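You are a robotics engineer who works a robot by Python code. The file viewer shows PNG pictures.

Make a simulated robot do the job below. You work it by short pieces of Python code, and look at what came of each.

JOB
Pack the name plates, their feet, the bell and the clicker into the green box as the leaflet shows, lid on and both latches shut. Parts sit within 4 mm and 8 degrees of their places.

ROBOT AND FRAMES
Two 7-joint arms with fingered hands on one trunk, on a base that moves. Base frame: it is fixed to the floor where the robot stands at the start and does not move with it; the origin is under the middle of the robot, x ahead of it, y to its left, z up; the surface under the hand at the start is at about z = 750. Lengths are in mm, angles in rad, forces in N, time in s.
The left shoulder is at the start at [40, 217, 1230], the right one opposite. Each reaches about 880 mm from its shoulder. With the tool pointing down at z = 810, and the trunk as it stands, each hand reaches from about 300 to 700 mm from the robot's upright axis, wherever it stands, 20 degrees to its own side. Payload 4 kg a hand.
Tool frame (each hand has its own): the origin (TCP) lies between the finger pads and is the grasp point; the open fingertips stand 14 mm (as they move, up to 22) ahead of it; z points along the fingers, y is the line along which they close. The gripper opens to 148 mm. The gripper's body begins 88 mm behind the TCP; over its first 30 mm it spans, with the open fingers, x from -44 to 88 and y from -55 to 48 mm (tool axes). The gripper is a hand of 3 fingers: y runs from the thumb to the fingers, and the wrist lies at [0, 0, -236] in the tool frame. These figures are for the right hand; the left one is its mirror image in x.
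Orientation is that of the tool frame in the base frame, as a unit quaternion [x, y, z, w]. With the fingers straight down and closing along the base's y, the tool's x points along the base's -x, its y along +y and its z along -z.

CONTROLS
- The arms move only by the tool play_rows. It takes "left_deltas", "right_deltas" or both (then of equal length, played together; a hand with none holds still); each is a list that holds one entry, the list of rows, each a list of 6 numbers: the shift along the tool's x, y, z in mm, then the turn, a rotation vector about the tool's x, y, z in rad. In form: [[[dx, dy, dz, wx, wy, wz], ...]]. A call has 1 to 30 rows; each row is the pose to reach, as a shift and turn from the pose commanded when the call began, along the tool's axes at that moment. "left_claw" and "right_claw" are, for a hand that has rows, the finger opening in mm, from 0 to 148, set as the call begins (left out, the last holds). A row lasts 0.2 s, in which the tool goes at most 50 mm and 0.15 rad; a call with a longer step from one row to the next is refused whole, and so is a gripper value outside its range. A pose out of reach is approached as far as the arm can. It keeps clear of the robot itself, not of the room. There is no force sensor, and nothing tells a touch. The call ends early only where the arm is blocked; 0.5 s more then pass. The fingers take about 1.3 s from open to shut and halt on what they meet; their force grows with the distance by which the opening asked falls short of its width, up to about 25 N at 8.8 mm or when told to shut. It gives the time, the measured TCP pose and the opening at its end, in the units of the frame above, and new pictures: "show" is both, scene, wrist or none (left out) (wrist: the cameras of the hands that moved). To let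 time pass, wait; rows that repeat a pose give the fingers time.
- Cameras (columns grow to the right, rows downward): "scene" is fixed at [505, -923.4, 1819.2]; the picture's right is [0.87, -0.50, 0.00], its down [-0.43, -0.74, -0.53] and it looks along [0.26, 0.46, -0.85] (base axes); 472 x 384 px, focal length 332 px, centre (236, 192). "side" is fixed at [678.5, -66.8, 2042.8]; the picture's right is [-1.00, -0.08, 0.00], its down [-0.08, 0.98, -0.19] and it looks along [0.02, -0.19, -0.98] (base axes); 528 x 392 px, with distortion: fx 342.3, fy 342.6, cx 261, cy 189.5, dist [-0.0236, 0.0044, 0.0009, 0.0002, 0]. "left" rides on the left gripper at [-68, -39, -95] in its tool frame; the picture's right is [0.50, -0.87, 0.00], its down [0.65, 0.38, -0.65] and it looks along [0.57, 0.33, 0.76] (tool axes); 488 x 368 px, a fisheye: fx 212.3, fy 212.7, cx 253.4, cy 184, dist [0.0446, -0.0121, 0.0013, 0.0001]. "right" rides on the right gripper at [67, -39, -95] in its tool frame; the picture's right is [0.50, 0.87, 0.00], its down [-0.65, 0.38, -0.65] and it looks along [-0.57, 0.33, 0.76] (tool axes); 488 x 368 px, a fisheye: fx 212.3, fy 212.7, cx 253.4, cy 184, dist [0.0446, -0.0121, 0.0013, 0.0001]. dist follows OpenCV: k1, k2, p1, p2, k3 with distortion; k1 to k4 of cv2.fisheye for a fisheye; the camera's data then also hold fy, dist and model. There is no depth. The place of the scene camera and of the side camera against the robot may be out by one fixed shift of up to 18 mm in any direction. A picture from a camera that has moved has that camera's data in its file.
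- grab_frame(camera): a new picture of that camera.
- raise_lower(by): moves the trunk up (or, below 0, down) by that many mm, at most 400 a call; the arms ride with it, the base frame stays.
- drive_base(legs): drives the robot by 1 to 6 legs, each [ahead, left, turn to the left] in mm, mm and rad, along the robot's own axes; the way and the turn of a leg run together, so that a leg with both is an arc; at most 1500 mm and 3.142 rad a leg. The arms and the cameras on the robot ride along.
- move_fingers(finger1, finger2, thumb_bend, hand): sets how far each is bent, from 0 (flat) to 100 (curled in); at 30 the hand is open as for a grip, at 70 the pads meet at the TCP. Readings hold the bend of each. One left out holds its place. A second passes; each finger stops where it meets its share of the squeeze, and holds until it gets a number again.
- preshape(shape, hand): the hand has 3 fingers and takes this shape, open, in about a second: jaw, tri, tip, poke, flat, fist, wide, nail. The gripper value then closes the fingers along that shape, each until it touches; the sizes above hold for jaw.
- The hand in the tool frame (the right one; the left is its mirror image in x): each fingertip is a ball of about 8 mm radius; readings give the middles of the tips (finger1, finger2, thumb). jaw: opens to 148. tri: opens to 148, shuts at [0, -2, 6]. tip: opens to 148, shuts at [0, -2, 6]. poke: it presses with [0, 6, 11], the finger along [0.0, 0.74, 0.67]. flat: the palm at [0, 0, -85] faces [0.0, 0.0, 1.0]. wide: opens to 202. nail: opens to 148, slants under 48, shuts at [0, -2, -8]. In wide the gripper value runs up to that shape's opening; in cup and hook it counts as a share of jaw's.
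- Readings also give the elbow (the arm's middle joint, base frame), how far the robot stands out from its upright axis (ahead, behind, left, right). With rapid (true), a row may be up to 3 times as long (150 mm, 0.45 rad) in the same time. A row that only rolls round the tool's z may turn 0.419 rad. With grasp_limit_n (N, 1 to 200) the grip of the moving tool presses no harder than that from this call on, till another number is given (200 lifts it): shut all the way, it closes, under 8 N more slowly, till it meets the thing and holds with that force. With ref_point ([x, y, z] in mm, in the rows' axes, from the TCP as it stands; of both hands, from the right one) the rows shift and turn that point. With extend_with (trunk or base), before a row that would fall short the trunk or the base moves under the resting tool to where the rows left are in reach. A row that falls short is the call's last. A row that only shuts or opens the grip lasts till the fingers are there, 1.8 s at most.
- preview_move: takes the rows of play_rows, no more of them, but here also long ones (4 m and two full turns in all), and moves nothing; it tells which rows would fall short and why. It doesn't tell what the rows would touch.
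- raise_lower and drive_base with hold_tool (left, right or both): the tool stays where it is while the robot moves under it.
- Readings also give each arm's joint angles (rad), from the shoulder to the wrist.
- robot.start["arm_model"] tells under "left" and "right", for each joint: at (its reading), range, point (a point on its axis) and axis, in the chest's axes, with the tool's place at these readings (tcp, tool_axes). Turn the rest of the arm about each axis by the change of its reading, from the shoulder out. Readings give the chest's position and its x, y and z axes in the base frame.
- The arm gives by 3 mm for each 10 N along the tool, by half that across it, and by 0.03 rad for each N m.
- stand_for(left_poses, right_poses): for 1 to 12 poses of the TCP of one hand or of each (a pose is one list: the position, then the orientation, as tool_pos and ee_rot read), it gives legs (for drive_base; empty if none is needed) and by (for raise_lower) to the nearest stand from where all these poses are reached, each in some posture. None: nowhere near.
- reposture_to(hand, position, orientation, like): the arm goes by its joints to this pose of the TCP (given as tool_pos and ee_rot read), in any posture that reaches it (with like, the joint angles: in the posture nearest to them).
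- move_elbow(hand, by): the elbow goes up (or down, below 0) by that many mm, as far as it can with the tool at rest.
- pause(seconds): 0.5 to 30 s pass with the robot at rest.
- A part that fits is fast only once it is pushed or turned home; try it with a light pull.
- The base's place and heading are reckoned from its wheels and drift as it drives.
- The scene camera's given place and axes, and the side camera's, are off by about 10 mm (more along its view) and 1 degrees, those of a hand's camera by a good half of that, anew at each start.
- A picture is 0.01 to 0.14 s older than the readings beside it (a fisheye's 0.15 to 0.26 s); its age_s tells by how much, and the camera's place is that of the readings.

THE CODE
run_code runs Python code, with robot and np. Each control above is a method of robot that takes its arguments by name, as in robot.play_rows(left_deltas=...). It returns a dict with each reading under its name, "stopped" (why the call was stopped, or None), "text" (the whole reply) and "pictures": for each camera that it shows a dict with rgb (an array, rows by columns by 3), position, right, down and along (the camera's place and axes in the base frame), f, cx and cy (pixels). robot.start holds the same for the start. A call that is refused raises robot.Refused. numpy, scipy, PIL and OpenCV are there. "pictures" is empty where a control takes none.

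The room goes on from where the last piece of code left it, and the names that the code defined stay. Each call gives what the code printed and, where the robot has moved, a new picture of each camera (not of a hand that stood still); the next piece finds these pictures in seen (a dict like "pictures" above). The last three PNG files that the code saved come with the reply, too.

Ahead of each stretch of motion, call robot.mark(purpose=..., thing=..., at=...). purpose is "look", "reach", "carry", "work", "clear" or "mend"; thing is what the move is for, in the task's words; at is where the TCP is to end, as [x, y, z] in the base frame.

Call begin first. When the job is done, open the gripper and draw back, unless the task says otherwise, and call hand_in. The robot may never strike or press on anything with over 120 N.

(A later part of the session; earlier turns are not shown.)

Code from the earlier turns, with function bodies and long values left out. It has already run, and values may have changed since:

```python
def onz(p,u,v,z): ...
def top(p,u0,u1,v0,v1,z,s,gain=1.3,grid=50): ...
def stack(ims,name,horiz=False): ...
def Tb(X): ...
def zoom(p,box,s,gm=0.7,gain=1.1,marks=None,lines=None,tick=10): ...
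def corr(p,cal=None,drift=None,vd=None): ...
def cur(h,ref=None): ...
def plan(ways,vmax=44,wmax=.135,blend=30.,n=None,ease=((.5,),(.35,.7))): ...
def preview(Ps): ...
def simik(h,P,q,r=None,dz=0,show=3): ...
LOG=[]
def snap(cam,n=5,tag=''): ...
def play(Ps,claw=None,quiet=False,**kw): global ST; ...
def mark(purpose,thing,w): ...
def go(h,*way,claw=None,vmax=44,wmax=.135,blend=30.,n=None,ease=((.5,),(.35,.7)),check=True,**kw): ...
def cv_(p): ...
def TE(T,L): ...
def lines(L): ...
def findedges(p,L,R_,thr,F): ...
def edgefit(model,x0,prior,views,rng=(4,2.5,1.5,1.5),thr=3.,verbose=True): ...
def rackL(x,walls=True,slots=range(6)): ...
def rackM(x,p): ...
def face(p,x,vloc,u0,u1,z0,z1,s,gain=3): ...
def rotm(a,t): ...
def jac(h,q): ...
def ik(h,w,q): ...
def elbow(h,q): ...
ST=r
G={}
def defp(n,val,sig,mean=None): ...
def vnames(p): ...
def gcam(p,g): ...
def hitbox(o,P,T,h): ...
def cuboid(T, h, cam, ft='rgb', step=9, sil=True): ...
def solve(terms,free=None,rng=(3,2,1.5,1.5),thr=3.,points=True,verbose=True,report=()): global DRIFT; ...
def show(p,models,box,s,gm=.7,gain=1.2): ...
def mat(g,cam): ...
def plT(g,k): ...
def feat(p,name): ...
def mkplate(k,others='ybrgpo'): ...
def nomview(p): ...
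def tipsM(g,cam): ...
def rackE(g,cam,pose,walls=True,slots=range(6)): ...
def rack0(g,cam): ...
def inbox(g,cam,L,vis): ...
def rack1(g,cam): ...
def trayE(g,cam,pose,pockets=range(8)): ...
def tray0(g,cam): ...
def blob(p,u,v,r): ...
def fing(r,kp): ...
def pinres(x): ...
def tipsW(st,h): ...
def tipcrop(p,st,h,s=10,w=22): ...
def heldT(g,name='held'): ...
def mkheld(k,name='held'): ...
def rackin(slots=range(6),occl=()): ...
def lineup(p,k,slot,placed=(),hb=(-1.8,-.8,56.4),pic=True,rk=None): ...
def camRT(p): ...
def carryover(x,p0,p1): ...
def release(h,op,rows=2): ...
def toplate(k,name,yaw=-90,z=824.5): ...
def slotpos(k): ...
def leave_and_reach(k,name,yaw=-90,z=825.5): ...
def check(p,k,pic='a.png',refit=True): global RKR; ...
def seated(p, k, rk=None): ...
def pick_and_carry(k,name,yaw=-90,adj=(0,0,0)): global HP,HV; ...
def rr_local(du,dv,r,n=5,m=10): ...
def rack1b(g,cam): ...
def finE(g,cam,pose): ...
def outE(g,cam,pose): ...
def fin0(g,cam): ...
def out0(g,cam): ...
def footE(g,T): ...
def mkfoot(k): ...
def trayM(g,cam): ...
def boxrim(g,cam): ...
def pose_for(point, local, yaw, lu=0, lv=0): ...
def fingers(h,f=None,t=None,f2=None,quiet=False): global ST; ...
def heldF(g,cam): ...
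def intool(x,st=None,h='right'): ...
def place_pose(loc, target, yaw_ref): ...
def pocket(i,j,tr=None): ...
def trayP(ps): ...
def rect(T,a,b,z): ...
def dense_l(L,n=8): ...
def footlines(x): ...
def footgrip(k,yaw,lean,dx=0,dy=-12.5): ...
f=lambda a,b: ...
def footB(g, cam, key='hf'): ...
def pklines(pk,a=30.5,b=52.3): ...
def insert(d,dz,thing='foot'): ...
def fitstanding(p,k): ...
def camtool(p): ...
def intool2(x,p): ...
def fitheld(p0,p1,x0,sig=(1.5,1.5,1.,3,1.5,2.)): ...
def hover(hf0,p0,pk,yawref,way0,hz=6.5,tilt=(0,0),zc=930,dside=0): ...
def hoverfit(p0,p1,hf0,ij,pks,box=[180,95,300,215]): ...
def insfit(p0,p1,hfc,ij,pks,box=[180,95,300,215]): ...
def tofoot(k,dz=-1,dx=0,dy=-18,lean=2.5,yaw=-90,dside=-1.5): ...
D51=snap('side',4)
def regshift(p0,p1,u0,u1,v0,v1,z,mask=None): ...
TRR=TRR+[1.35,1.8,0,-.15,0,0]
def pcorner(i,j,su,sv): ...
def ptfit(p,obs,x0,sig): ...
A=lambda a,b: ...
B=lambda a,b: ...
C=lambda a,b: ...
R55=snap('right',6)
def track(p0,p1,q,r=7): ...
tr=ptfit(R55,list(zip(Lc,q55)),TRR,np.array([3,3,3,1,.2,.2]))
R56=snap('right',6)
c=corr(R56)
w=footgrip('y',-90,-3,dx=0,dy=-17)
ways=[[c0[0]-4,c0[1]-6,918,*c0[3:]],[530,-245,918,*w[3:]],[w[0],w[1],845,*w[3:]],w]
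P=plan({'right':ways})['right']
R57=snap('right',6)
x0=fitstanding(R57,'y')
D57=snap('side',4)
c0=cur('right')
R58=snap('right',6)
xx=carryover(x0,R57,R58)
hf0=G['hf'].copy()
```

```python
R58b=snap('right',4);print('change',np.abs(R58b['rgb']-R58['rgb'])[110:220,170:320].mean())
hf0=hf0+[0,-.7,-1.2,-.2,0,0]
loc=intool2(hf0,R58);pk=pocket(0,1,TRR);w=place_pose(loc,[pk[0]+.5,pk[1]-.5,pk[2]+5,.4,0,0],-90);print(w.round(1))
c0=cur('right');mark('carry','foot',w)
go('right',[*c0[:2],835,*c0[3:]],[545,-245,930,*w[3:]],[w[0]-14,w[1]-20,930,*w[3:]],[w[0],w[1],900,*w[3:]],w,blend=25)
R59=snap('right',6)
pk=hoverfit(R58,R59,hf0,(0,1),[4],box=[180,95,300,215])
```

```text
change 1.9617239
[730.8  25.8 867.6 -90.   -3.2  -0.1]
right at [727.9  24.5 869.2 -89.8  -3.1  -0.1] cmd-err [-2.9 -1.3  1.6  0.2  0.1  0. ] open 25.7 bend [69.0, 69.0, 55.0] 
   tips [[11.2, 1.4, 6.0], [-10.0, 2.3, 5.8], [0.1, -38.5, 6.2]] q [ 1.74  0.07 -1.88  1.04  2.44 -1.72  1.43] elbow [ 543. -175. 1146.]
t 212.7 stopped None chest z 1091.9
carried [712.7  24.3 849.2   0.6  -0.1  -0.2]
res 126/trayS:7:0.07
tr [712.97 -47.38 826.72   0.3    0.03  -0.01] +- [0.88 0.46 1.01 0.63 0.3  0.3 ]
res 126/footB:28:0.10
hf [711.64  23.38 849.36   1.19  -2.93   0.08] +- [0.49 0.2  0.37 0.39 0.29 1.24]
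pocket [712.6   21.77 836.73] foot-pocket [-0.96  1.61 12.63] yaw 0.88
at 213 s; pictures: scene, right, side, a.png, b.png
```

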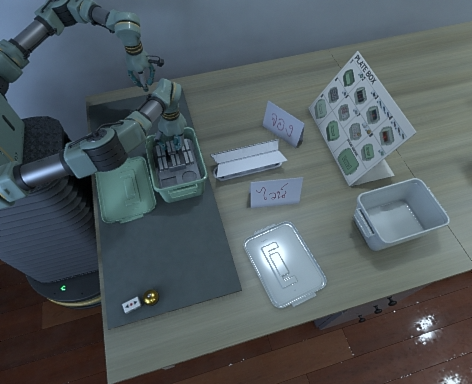

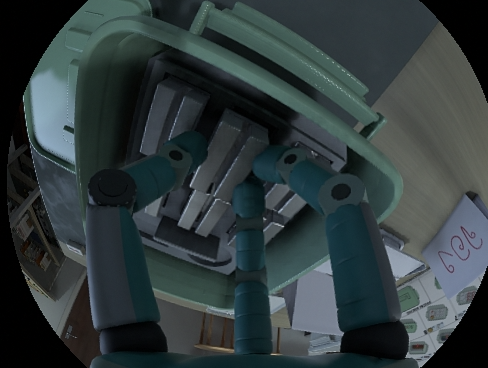

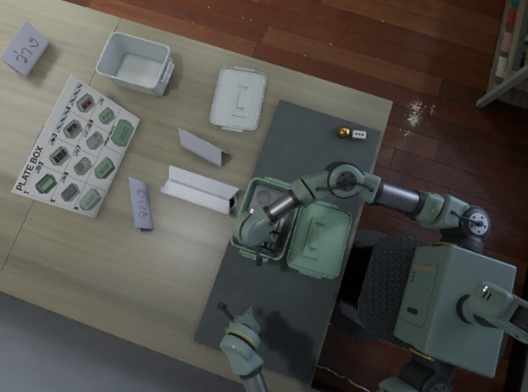

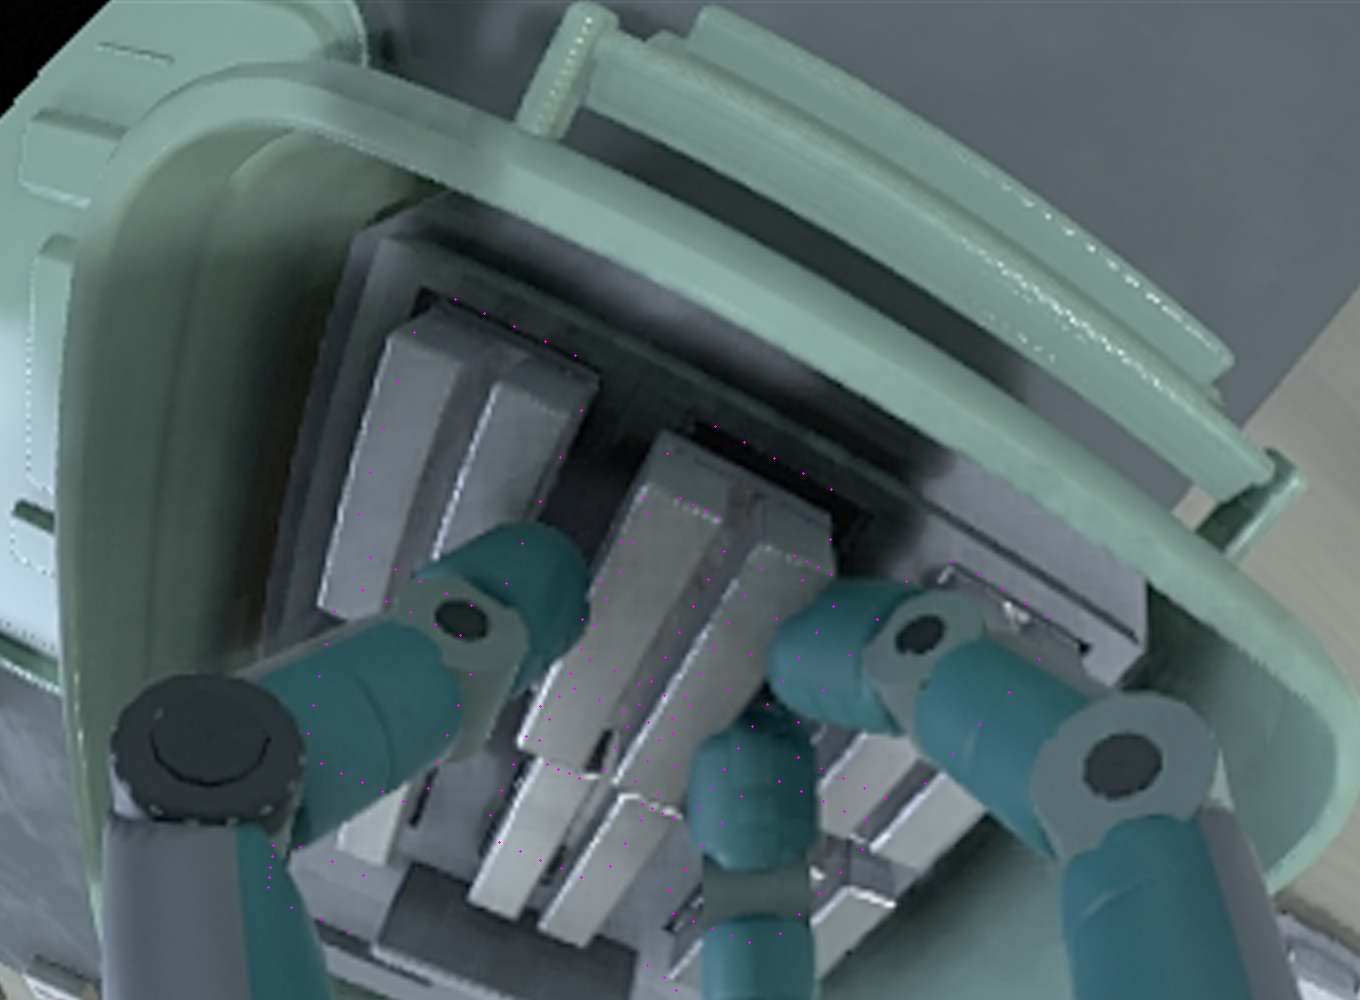

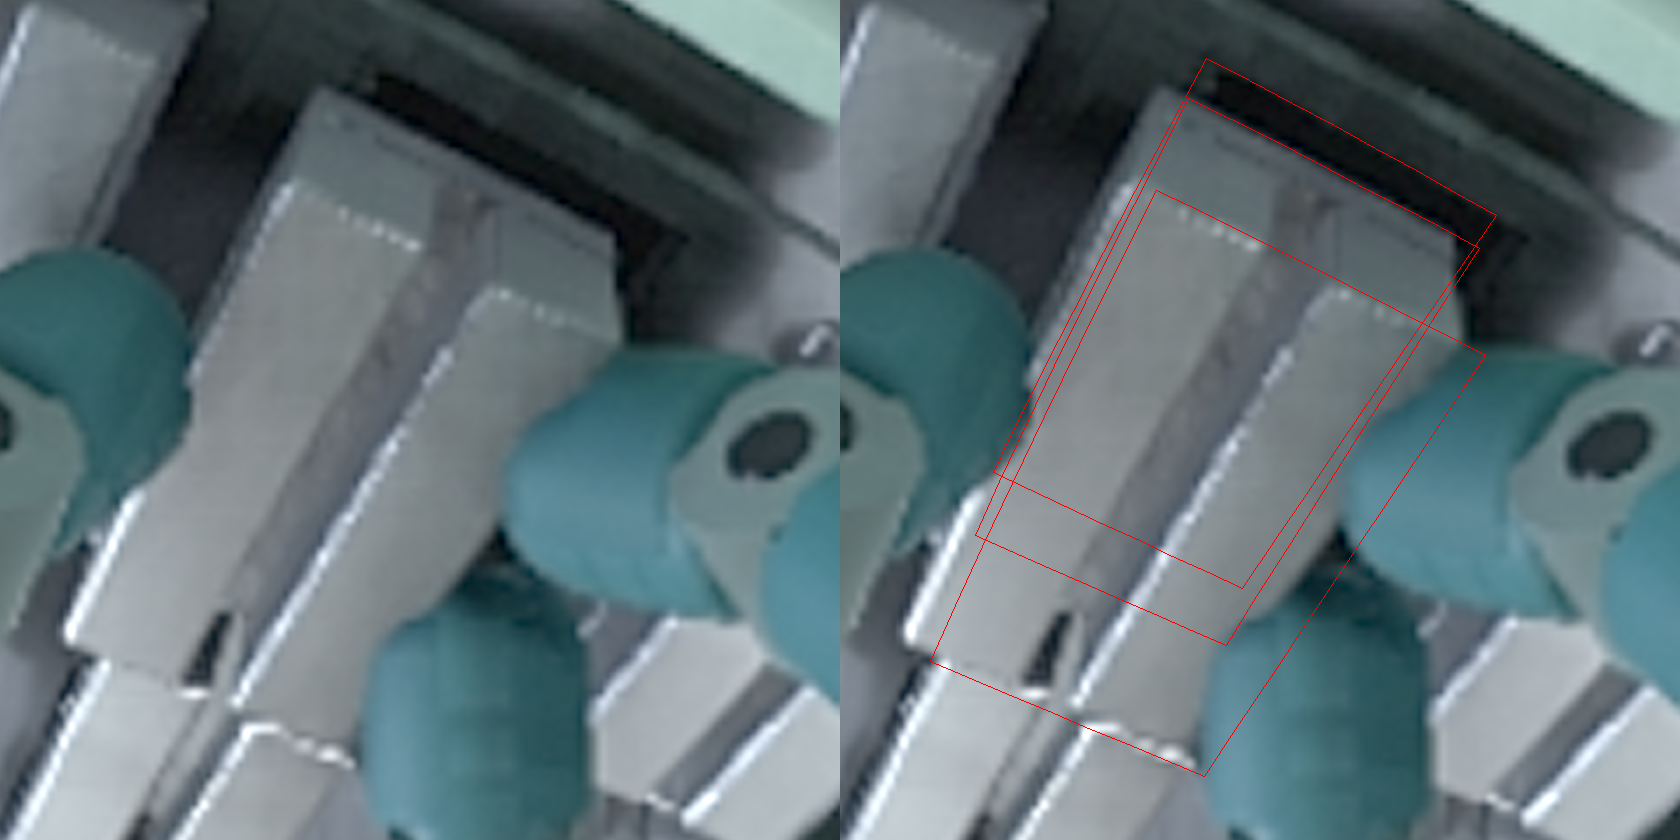

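```python
R59b=snap('right',6);print('change',np.abs(R59b['rgb']-R59['rgb'])[110:220,170:320].mean())
stack([zoom(corr(p),[70,90,400,368],2,.6,1.5) for p in (R58,R58b,R59b)],'a.png',True)
zoom(corr(R59b),[0,0,488,368],3,.55,1.6).save('b.png')
S59=snap('scene',6);D59=snap('side',6)
stack([zoom(corr(S59),[120,70,230,200],7),zoom(corr(D59),[215,170,315,280],8)],'c.png',True)
print(LOG[-1]['text'])
```

```text
change 0.3540943
t: 212.7
left_tool_pos: [721.2, 121.7, 935.9]
left_ee_rot: [0.121, 0.993, 0.0, 0.0]
left_opening: 22.5
left_shape: jaw
left_bend: [64.0, 64.0, 63.0]
left_fingertips: [[-15.5, 9.3, 5.2], [16.3, 9.0, 6.4], [-0.1, -18.9, 5.8]]
left_joint angles: [1.822, 0.766, -1.698, 1.639, -2.032, 1.958, -1.337]
left_elbow: [564.5, 356.0, 1159.8]
right_tool_pos: [712.2, -152.3, 869.2]
right_ee_rot: [0.787, 0.617, -0.017, -0.021]
right_opening: 25.7
right_shape: fingers
right_bend: [69.0, 69.0, 55.0]
right_fingertips: [[11.2, 1.4, 6.0], [-10.0, 2.3, 5.8], [0.1, -38.5, 6.2]]
right_joint angles: [1.738, 0.066, -1.881, 1.04, 2.436, -1.721, 1.433]
right_elbow: [484.7, -301.7, 1145.7]
right joints allow a turn about the tool's z of: [1.92, -5.061]
trunk travel left (down, up): [-262.0, 243.0]
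robot x, y, heading: [148.7, 1.4, -0.253]
stands out: [654.0, 276.0, 522.0, 288.0]
chest position: [155.0, 1.0, 1091.9]
chest axes: [[0.9684, -0.2495, -0.0053], [0.2495, 0.9684, -0.0012], [0.0054, -0.0001, 1.0]]
at 213 s; pictures: a.png, b.png, c.png
```

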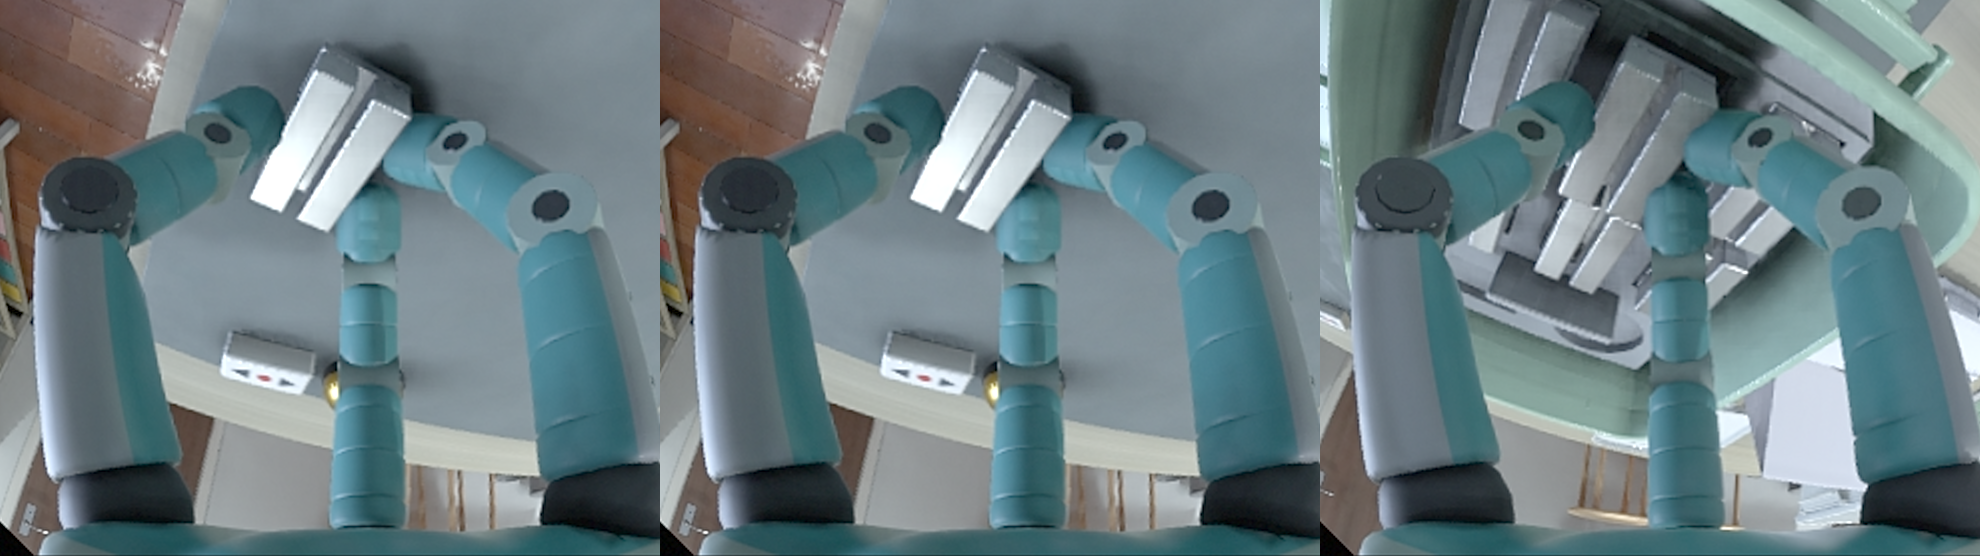

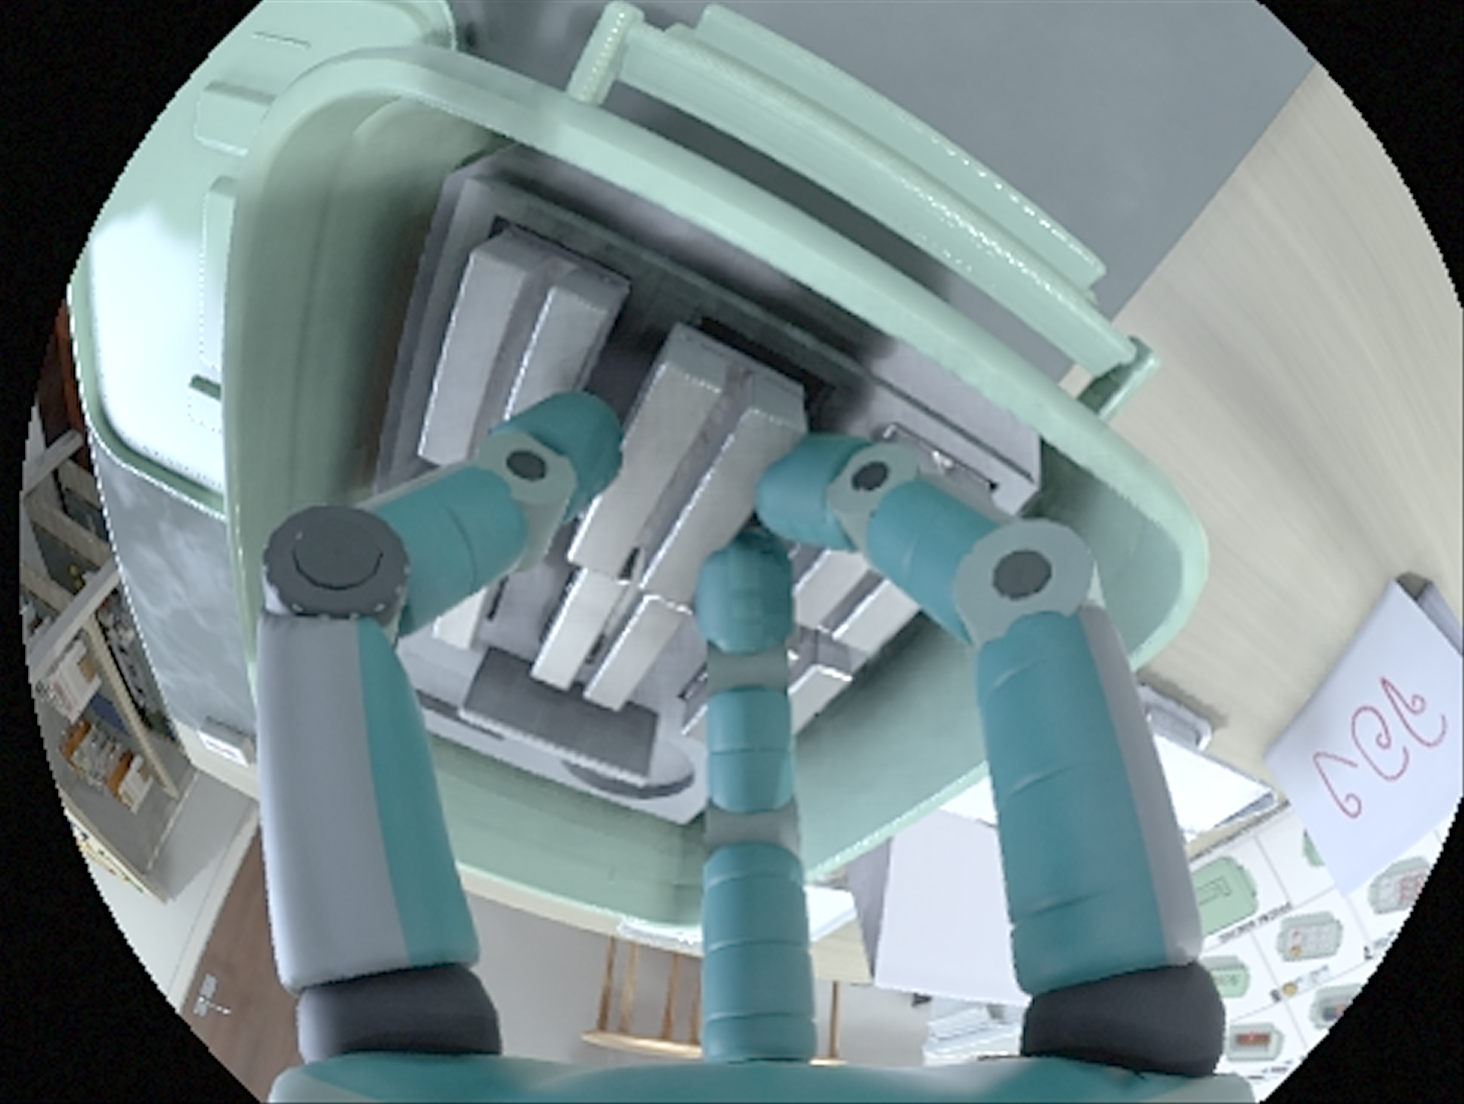

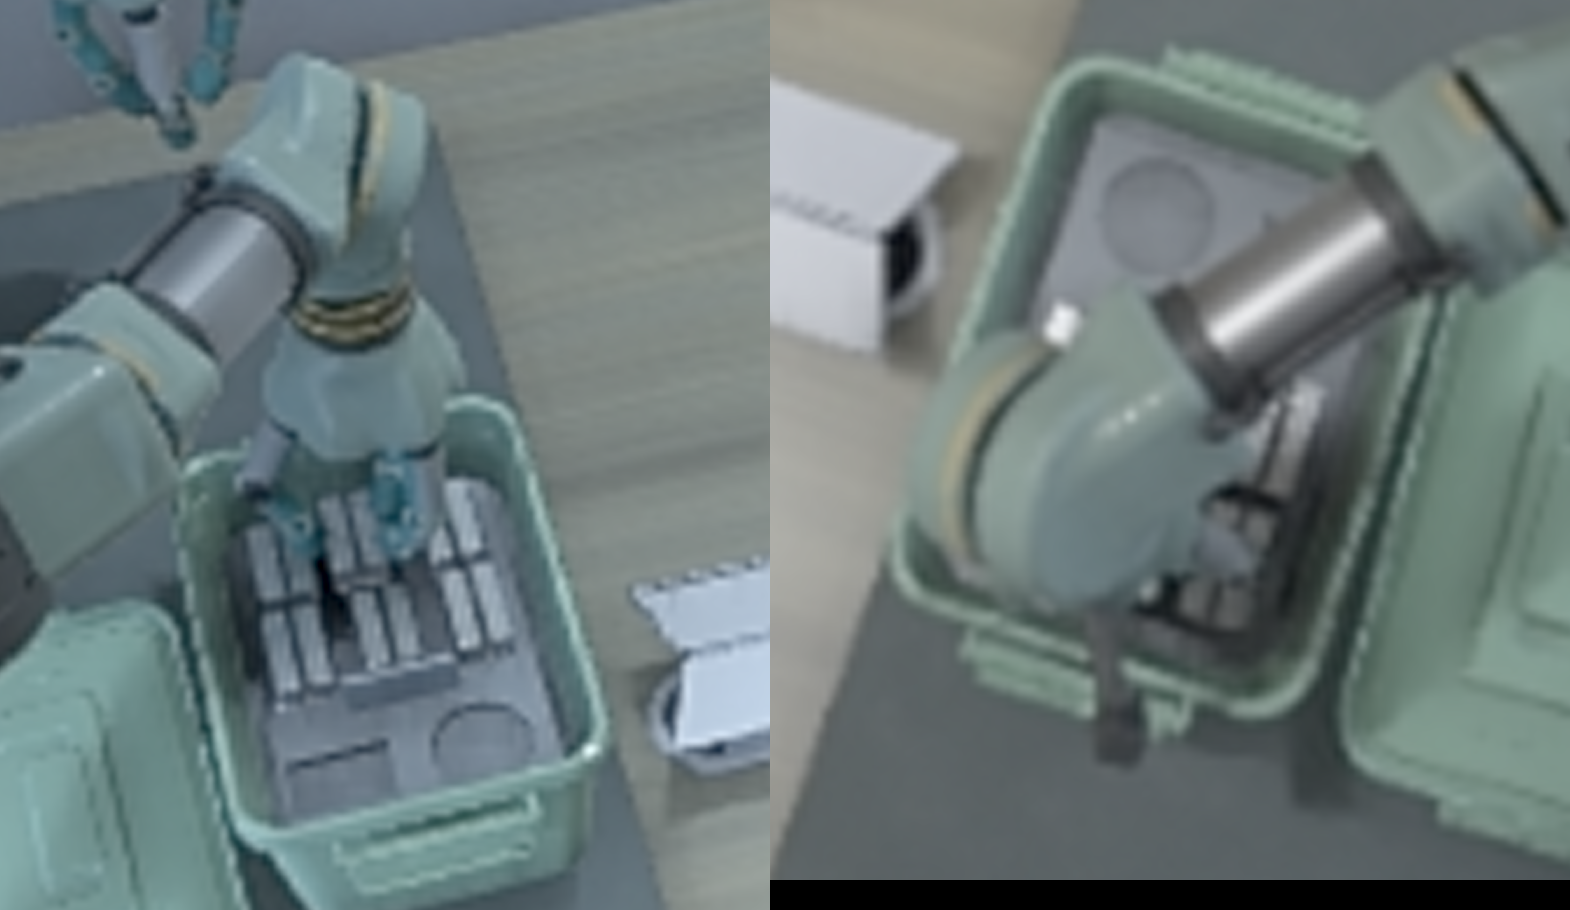

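```python
c=corr(R59b)
stack([zoom(c,[155,60,335,180],6,.45,2.2)],'a.png',True)
zoom(c,[180,95,300,215],9,.6,1.8).save('b.png')
```

```text
at 213 s; pictures: a.png, b.png
```

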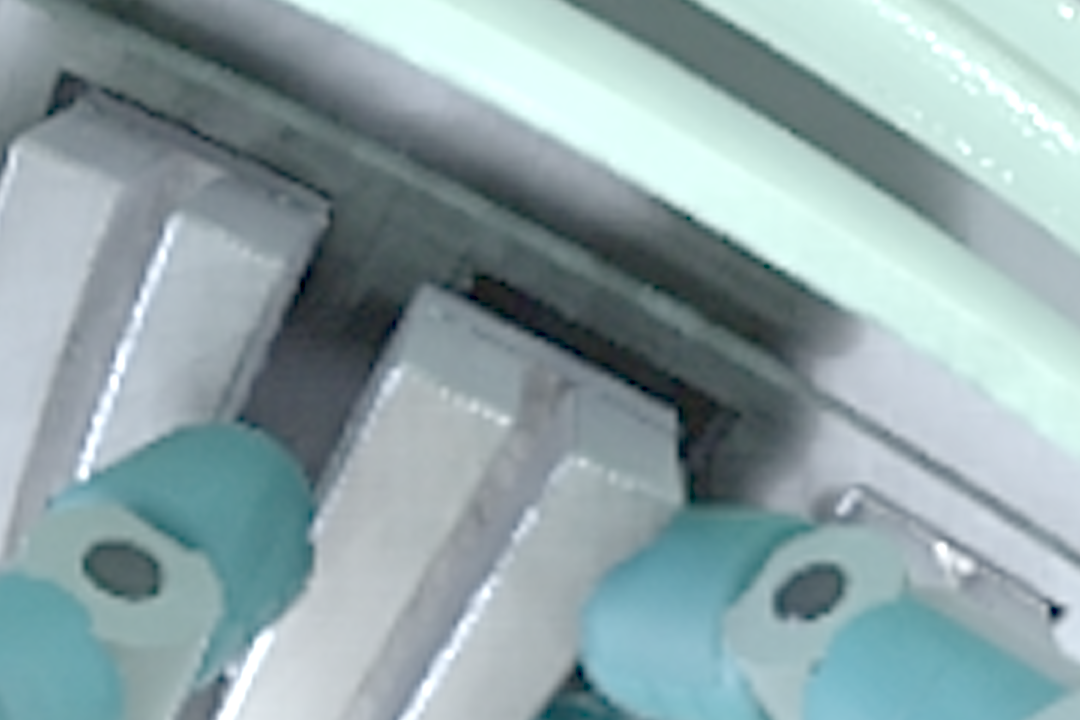

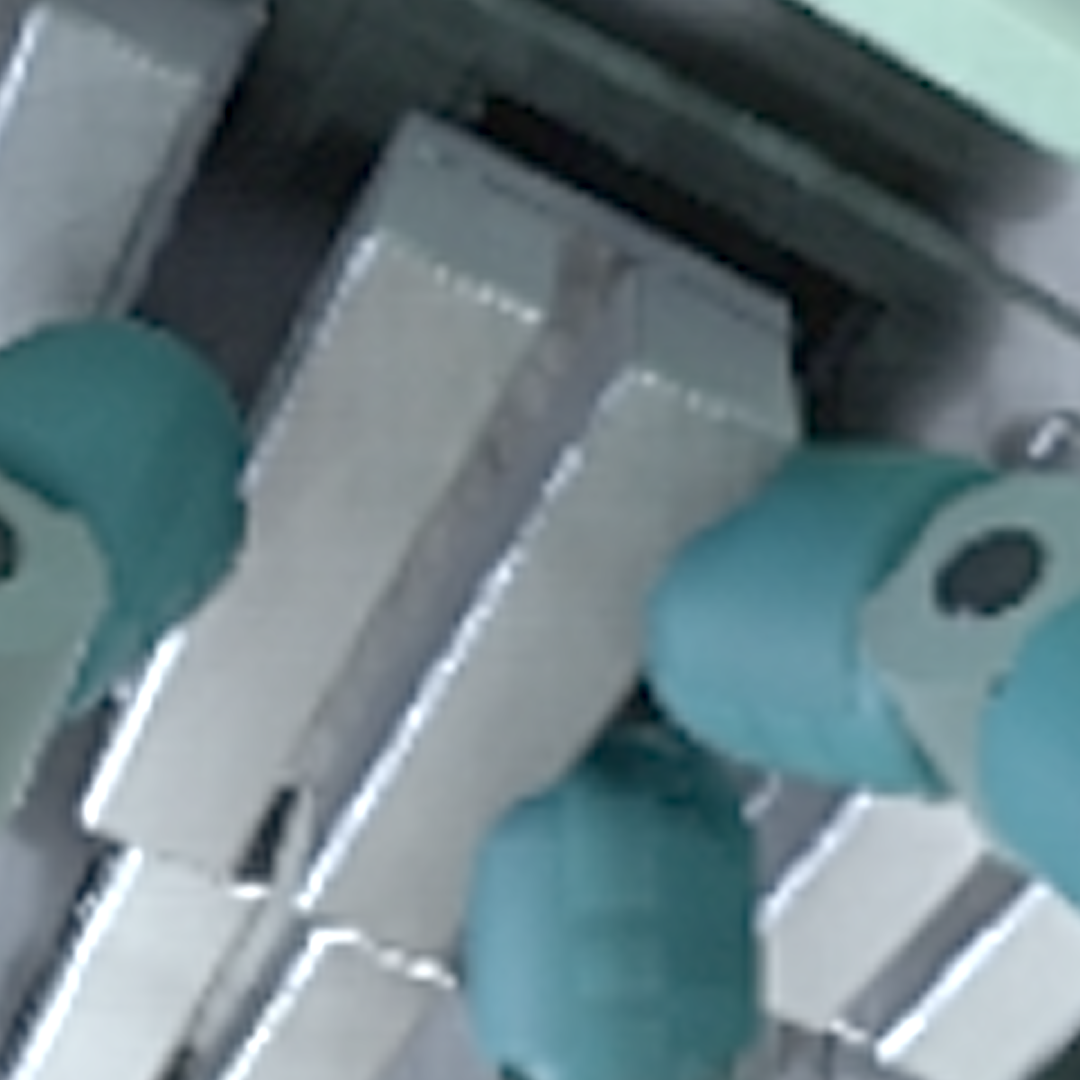

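```python
A=lambda a,b:(155+a/6,60+b/6);B=lambda a,b:(180+a/9,95+b/9)
Lc=[pcorner(-1,1,-1,1),pcorner(-1,1,1,1),pcorner(0,1,-1,1),pcorner(0,1,1,1),pcorner(1,1,-1,1),pcorner(1,1,1,1)]
q59=[A(62,72),A(333,203),A(472,270),A(742,414),A(855,481),A(1066,609)]
tr=ptfit(R59b,list(zip(Lc,q59)),TRR+[.7,-.5,0,0,0,0],np.array([3,3,1.5,1,.2,.2]));pk=pocket(0,1,tr);print(tr.round(2),pk.round(2))
h=20.3
obs=[((-13.6,24.5,h),B(376,228)),((-2.65,24.5,h),B(543,318)),((2.65,24.5,h),B(634,368)),((13.6,24.5,h),B(803,440)),((-13.6,-24.5,h),B(80,825)),((-2.65,-24.5,h),B(235,884)),((2.65,-24.5,h),B(298,908)),((-14.3,25.1,0),B(412,110)),((14.3,25.1,0),B(790,302))]
x=ptfit(R59b,obs,[710,24,848,.5,0,0],np.array([3,3,3,3,3,3]));print(x.round(2),(x[:3]-pk).round(2),intool2(x,R59b)[0])
defp('hf',x,[1,1,1,1,1.5,1.5]);solve([(R59b,footB,['hf'])],free=['hf'],points=False,rng=(1.5,1.2,1.2),thr=3);print((G['hf'][:3]-pk).round(2))
zoom(c,[180,95,300,215],9,.6,1.8,lines=footlines(x)+pklines(pk)).save('b.png')
```

```text
px res [-0.1  0.3  0.2 -0.4  0.4  0.1 -0.8 -0.2  0.4  0.2 -0.1  0. ]
[714.52 -45.09 834.36   0.55   0.05  -0.  ] [713.86  24.05 844.38]
px res [ 0.1  0.6  0.8  0.1 -0.2 -0.9 -0.9  0.4  0.7 -0.  -0.6  0.1 -0.   0.5  0.1 -0.6  0.2 -0.1]
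[708.88  22.95 847.77   0.27  -1.94   1.77] [-4.99 -1.1   3.39] [ -2.36303911 -17.25013571  22.18610703]
res 127/footB:50:0.15
hf [708.15  23.2  849.01  -0.13  -2.72   1.74] +- [0.3  0.18 0.31 0.17 0.26 0.79]
[-5.71 -0.85  4.63]
at 213 s; pictures: b.png
```

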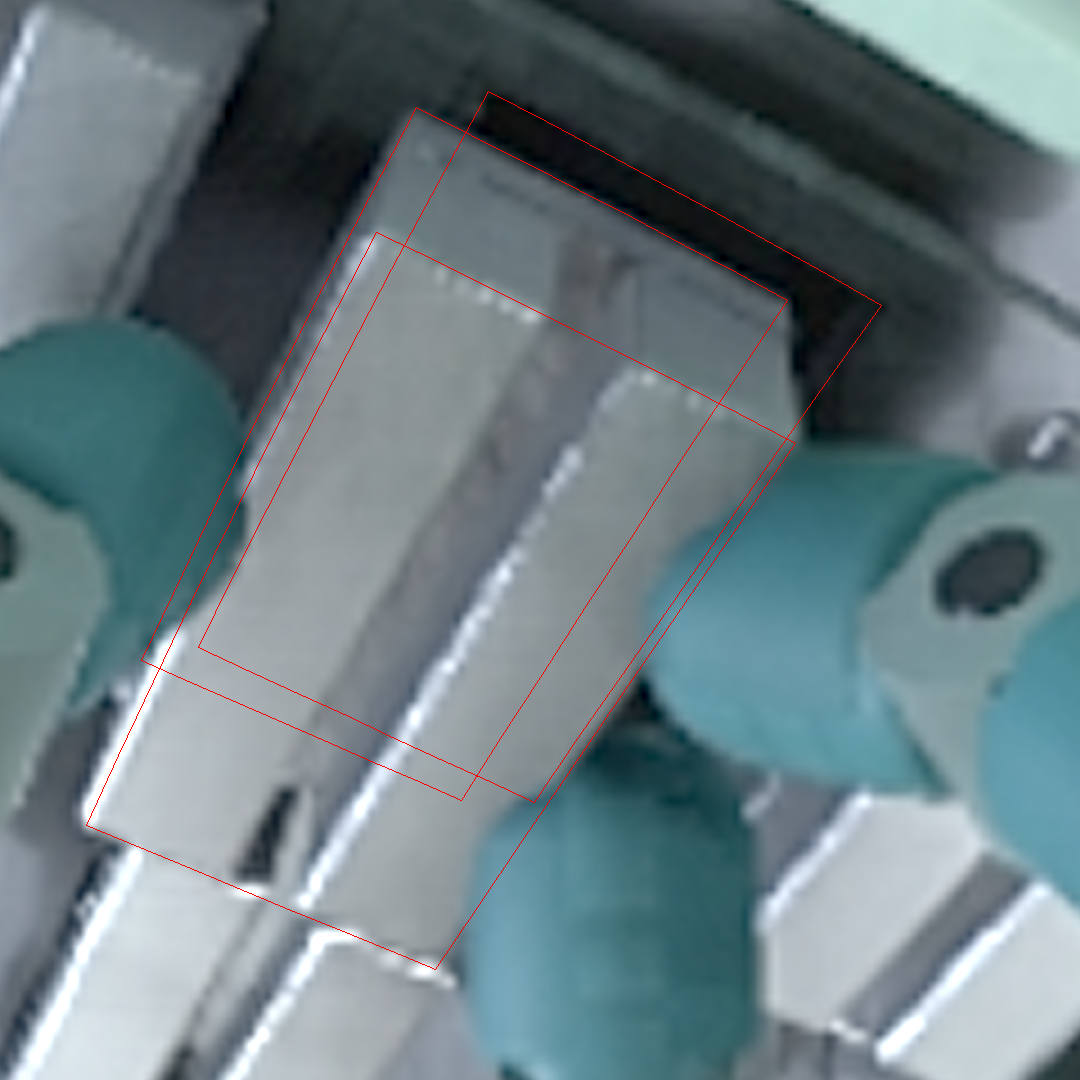

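```python
hfc=(x+np.r_[x[0],G['hf'][1:]])/2;print(hfc)
c0=cur('right');d=np.array([4.6,1.2,-.3,.3,0,0]);mark('carry','foot',c0+d)
play({'right':np.array([c0+d*.6,c0+d])})
R60=snap('right',6);c=corr(R60)
zoom(c,[155,60,335,180],6,.45,2.2).save('a.png')
x=carryover(hfc,R59b,R60);print(x)
zoom(c,[180,95,300,215],9,.6,1.8,lines=footlines(x)).save('b.png')
```

```text
[708.87542858  23.07248523 848.38854055   0.07165161  -2.32974903   1.75538248]
right at [733.6  26.6 869.  -89.8  -3.3  -0.1] cmd-err [-1.8 -0.5  1.7 -0.1 -0.1  0. ] open 25.7 bend [69.0, 69.0, 55.0] 
   tips [[11.2, 1.4, 6.0], [-10.0, 2.3, 5.8], [0.1, -38.5, 6.2]] q [ 1.73  0.05 -1.88  0.99  2.44 -1.74  1.41] elbow [ 544. -171. 1143.]
t 213.6 stopped None chest z 1091.9
[717.11354765  25.31382927 846.63739417   0.22192427  -2.29958435   1.78261088]
at 214 s; pictures: scene, right, side, a.png, b.png
```

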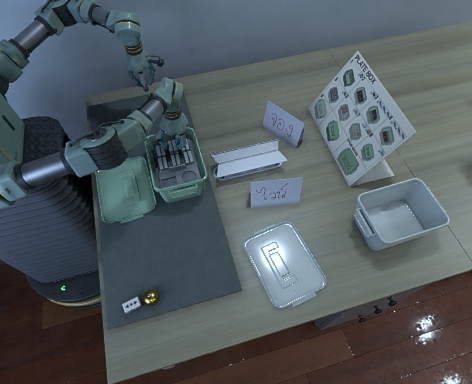

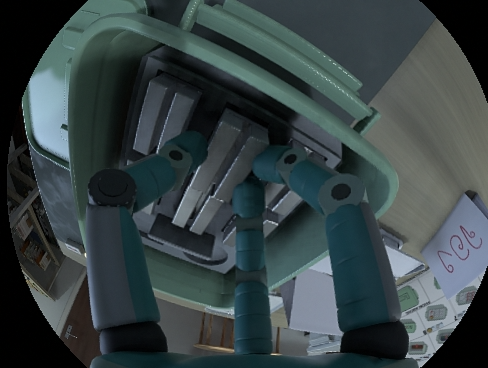

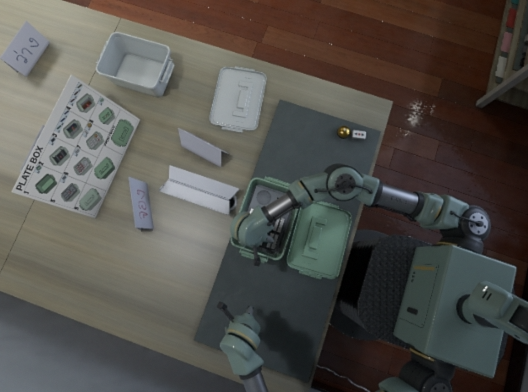

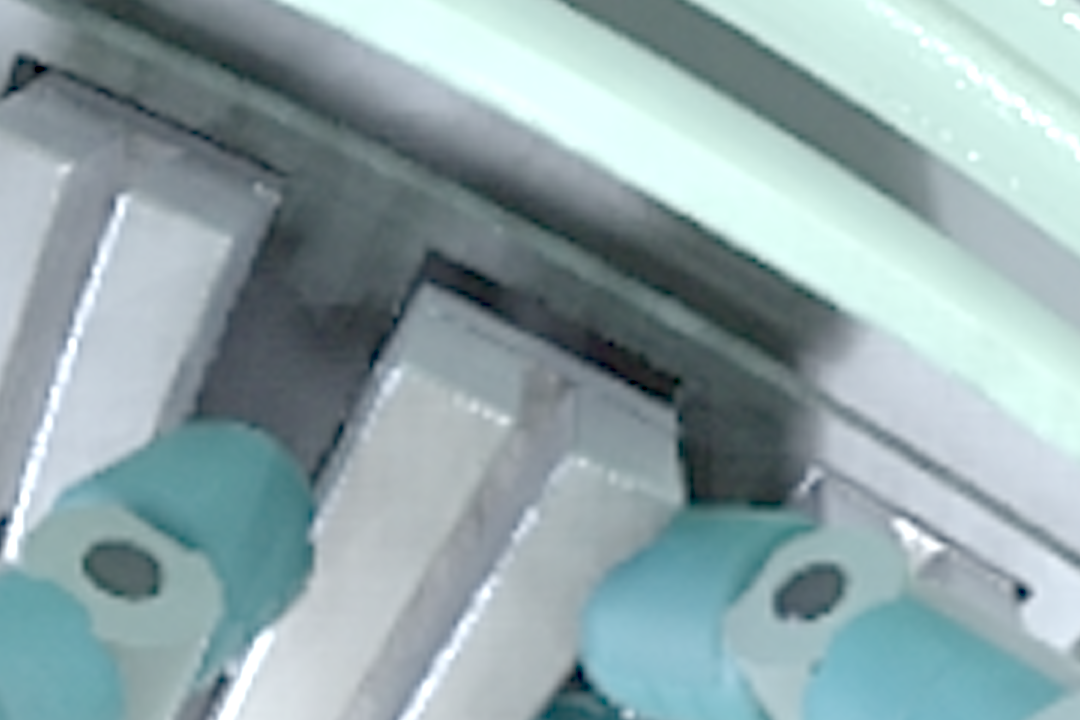

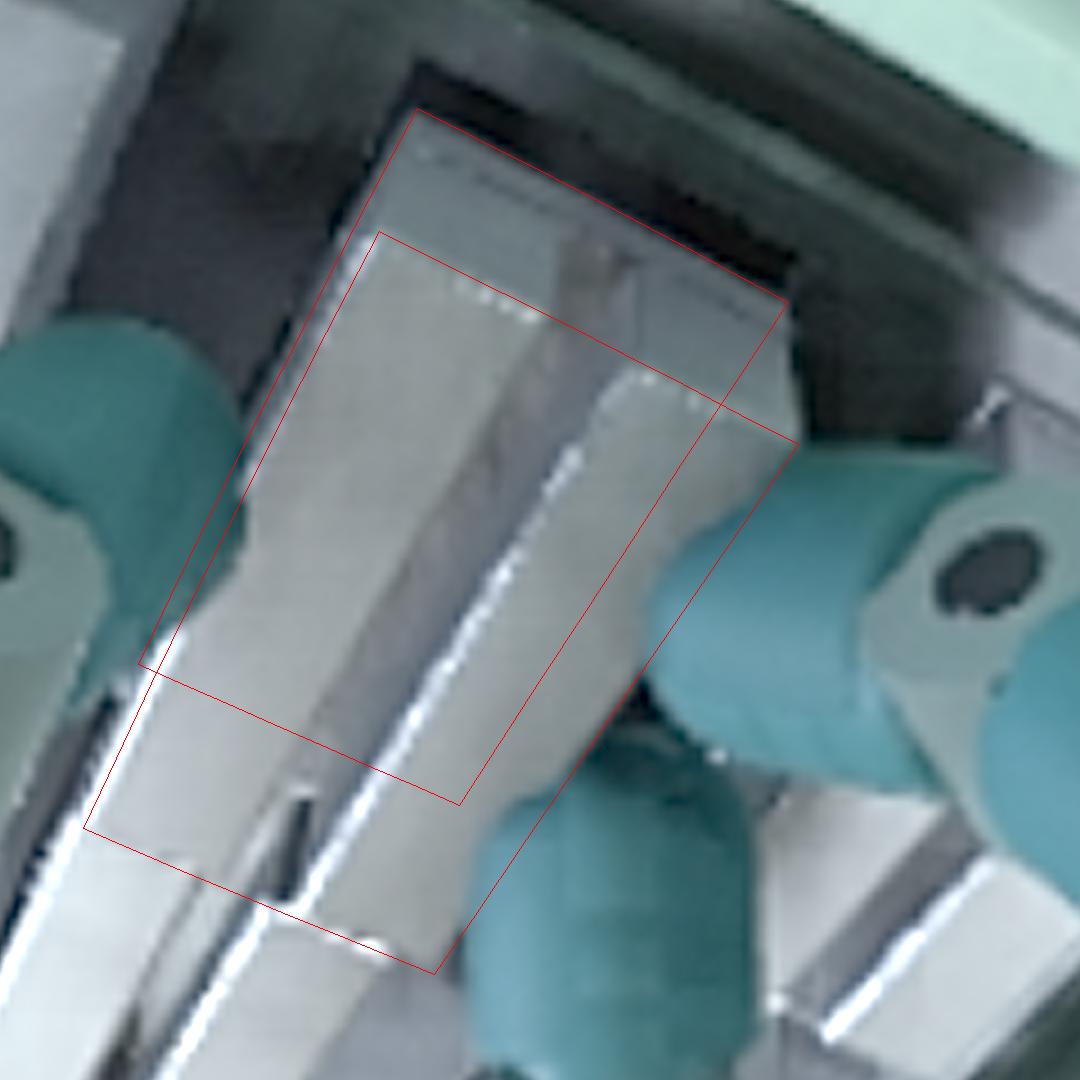

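```python
q60=[A(18,54),A(284,179),A(431,250),A(686,382),A(815,465),A(1034,592)]
tr=ptfit(R60,list(zip(Lc,q60)),TRR+[.7,-.5,0,0,0,0],np.array([3,3,1.5,1,.2,.2]));pk=pocket(0,1,tr);print(tr.round(2),pk.round(2),(x[:3]-pk).round(2),x[3]-tr[3])
print([Tb(onz(c,*q,pk[2]))[:2].round(1).tolist() for q in q60[2:4]],[Tb(onz(c,*q,x[2]+dz))[:2].round(1).tolist() for q,dz in[(B(412,110),-.5),(B(790,302),-1.4)]])
```

```text
px res [-0.2  0.1  0.4 -0.1 -0.8 -0.4  1.   1.3  0.1 -0.7 -0.6 -0.2]
[717.44 -43.16 832.56   0.56  -0.    -0.12] [716.75  25.99 842.52] [ 0.36 -0.68  4.12] -0.33515802568579367
[[701.8, 52.0], [730.8, 52.7]] [[702.7, 50.0], [731.0, 50.4]]
at 214 s; pictures: none, as the robot has not moved
```

```python
insert([-.5,1.2,.3],8.0)
R61=snap('right',6);c=corr(R61)
zoom(c,[155,60,335,180],6,.45,2.2).save('a.png')
x=carryover(hfc,R59b,R61);print(x)
zoom(c,[180,95,300,215],9,.6,1.8,lines=footlines(x)[1:]).save('b.png')
```

```text
right at [734.2  27.4 859.9 -89.2  -3.3  -0.1] cmd-err [-0.7 -0.8  0.6  0.2 -0.1  0. ] open 25.7 bend [69.0, 69.0, 55.0] 
   tips [[11.2, 1.4, 6.0], [-10.4, 1.5, 6.0], [0.1, -38.5, 6.2]] q [ 1.71  0.04 -1.88  0.98  2.43 -1.73  1.4 ] elbow [ 544. -168. 1137.]
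t 214.5 stopped None chest z 1091.9
[717.26584712  25.62138574 839.17900186   0.55468516  -2.44175597   1.83218464]
at 215 s; pictures: scene, right, side, a.png, b.png
```

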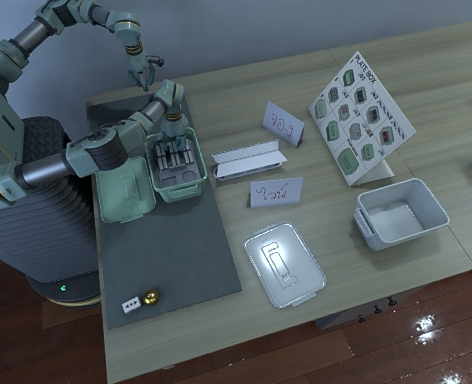

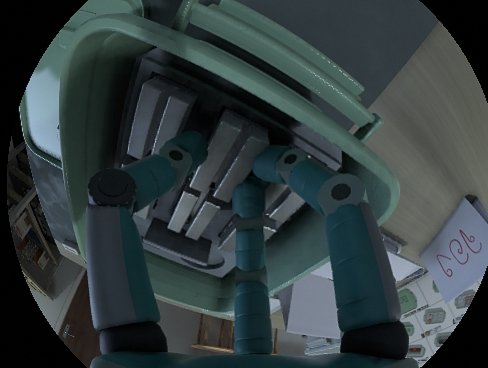

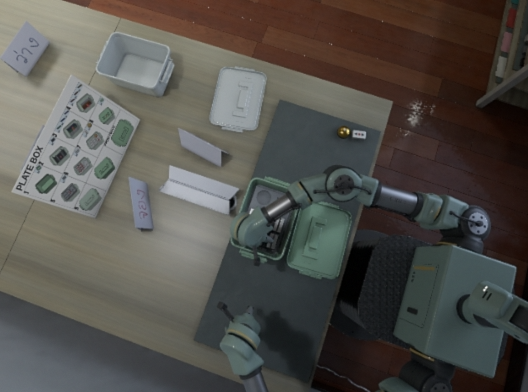

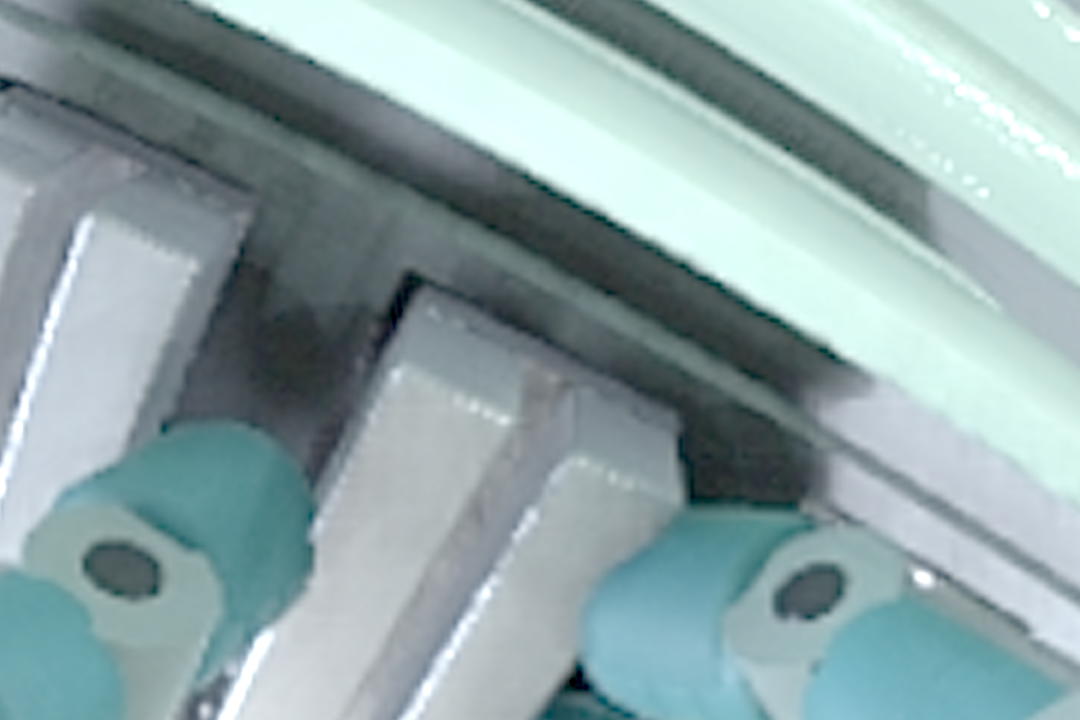

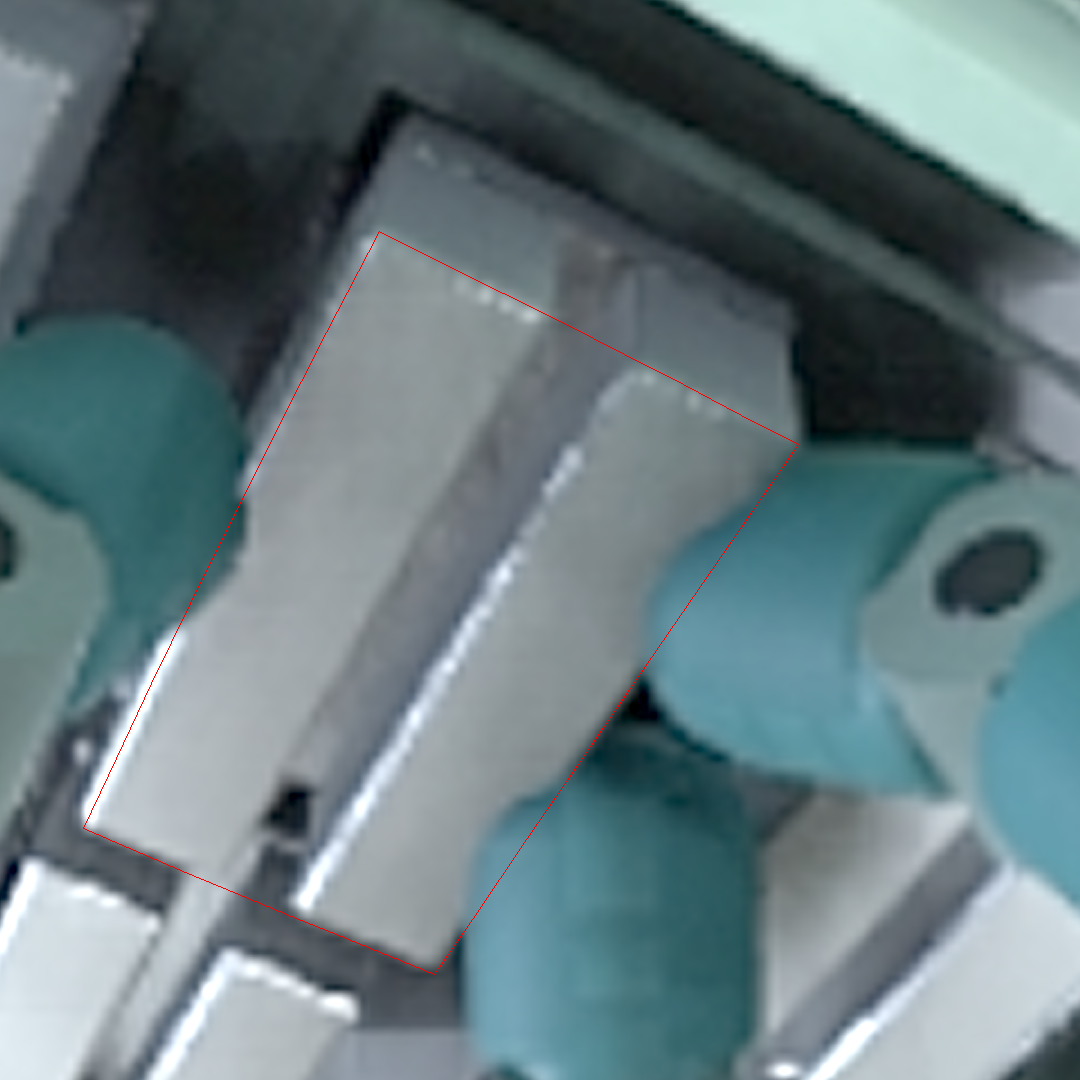

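```python
tr=ptfit(R61,[(Lc[1],A(254,195)),(Lc[2],A(410,267)),(Lc[5],A(1040,635))],TRR+[1.5,0,0,.2,0,0],np.array([3,3,1.5,.5,.1,.1]));pk=pocket(0,1,tr);print(tr.round(2),(x[:3]-pk).round(2))
if pk[2]-x[2]>2:
    c0=cur('right');mark('clear','foot',c0+[0,0,30,0,0,0])
    fingers('right',f=67,t=53)
    R62=snap('right',6)
    stack([zoom(corr(R61),[130,60,340,240],4,.5,1.6),zoom(corr(R62),[130,60,340,240],4,.5,1.6)],'b.png',True)
```

```text
px res [ 0.6 -0.2 -0.7  0.3  0.1 -0.1]
[716.14 -42.62 833.79   0.21   0.01   0.  ] [ 1.38 -0.92 -4.58]
right at [734.5  27.3 859.7 -89.2  -3.2  -0.3] cmd-err [-0.4 -0.9  0.4  0.2 -0.  -0.1] open 32.6 bend [68.0, 70.0, 50.0] 
   tips [[13.4, 2.1, 5.1], [-7.9, 2.7, 5.2], [0.0, -44.2, 6.5]] q [ 1.71  0.04 -1.88  0.98  2.43 -1.73  1.4 ] elbow [ 547. -167. 1140.]
t 215.9 stopped None chest z 1091.9
at 216 s; pictures: scene, right, side, b.png
```

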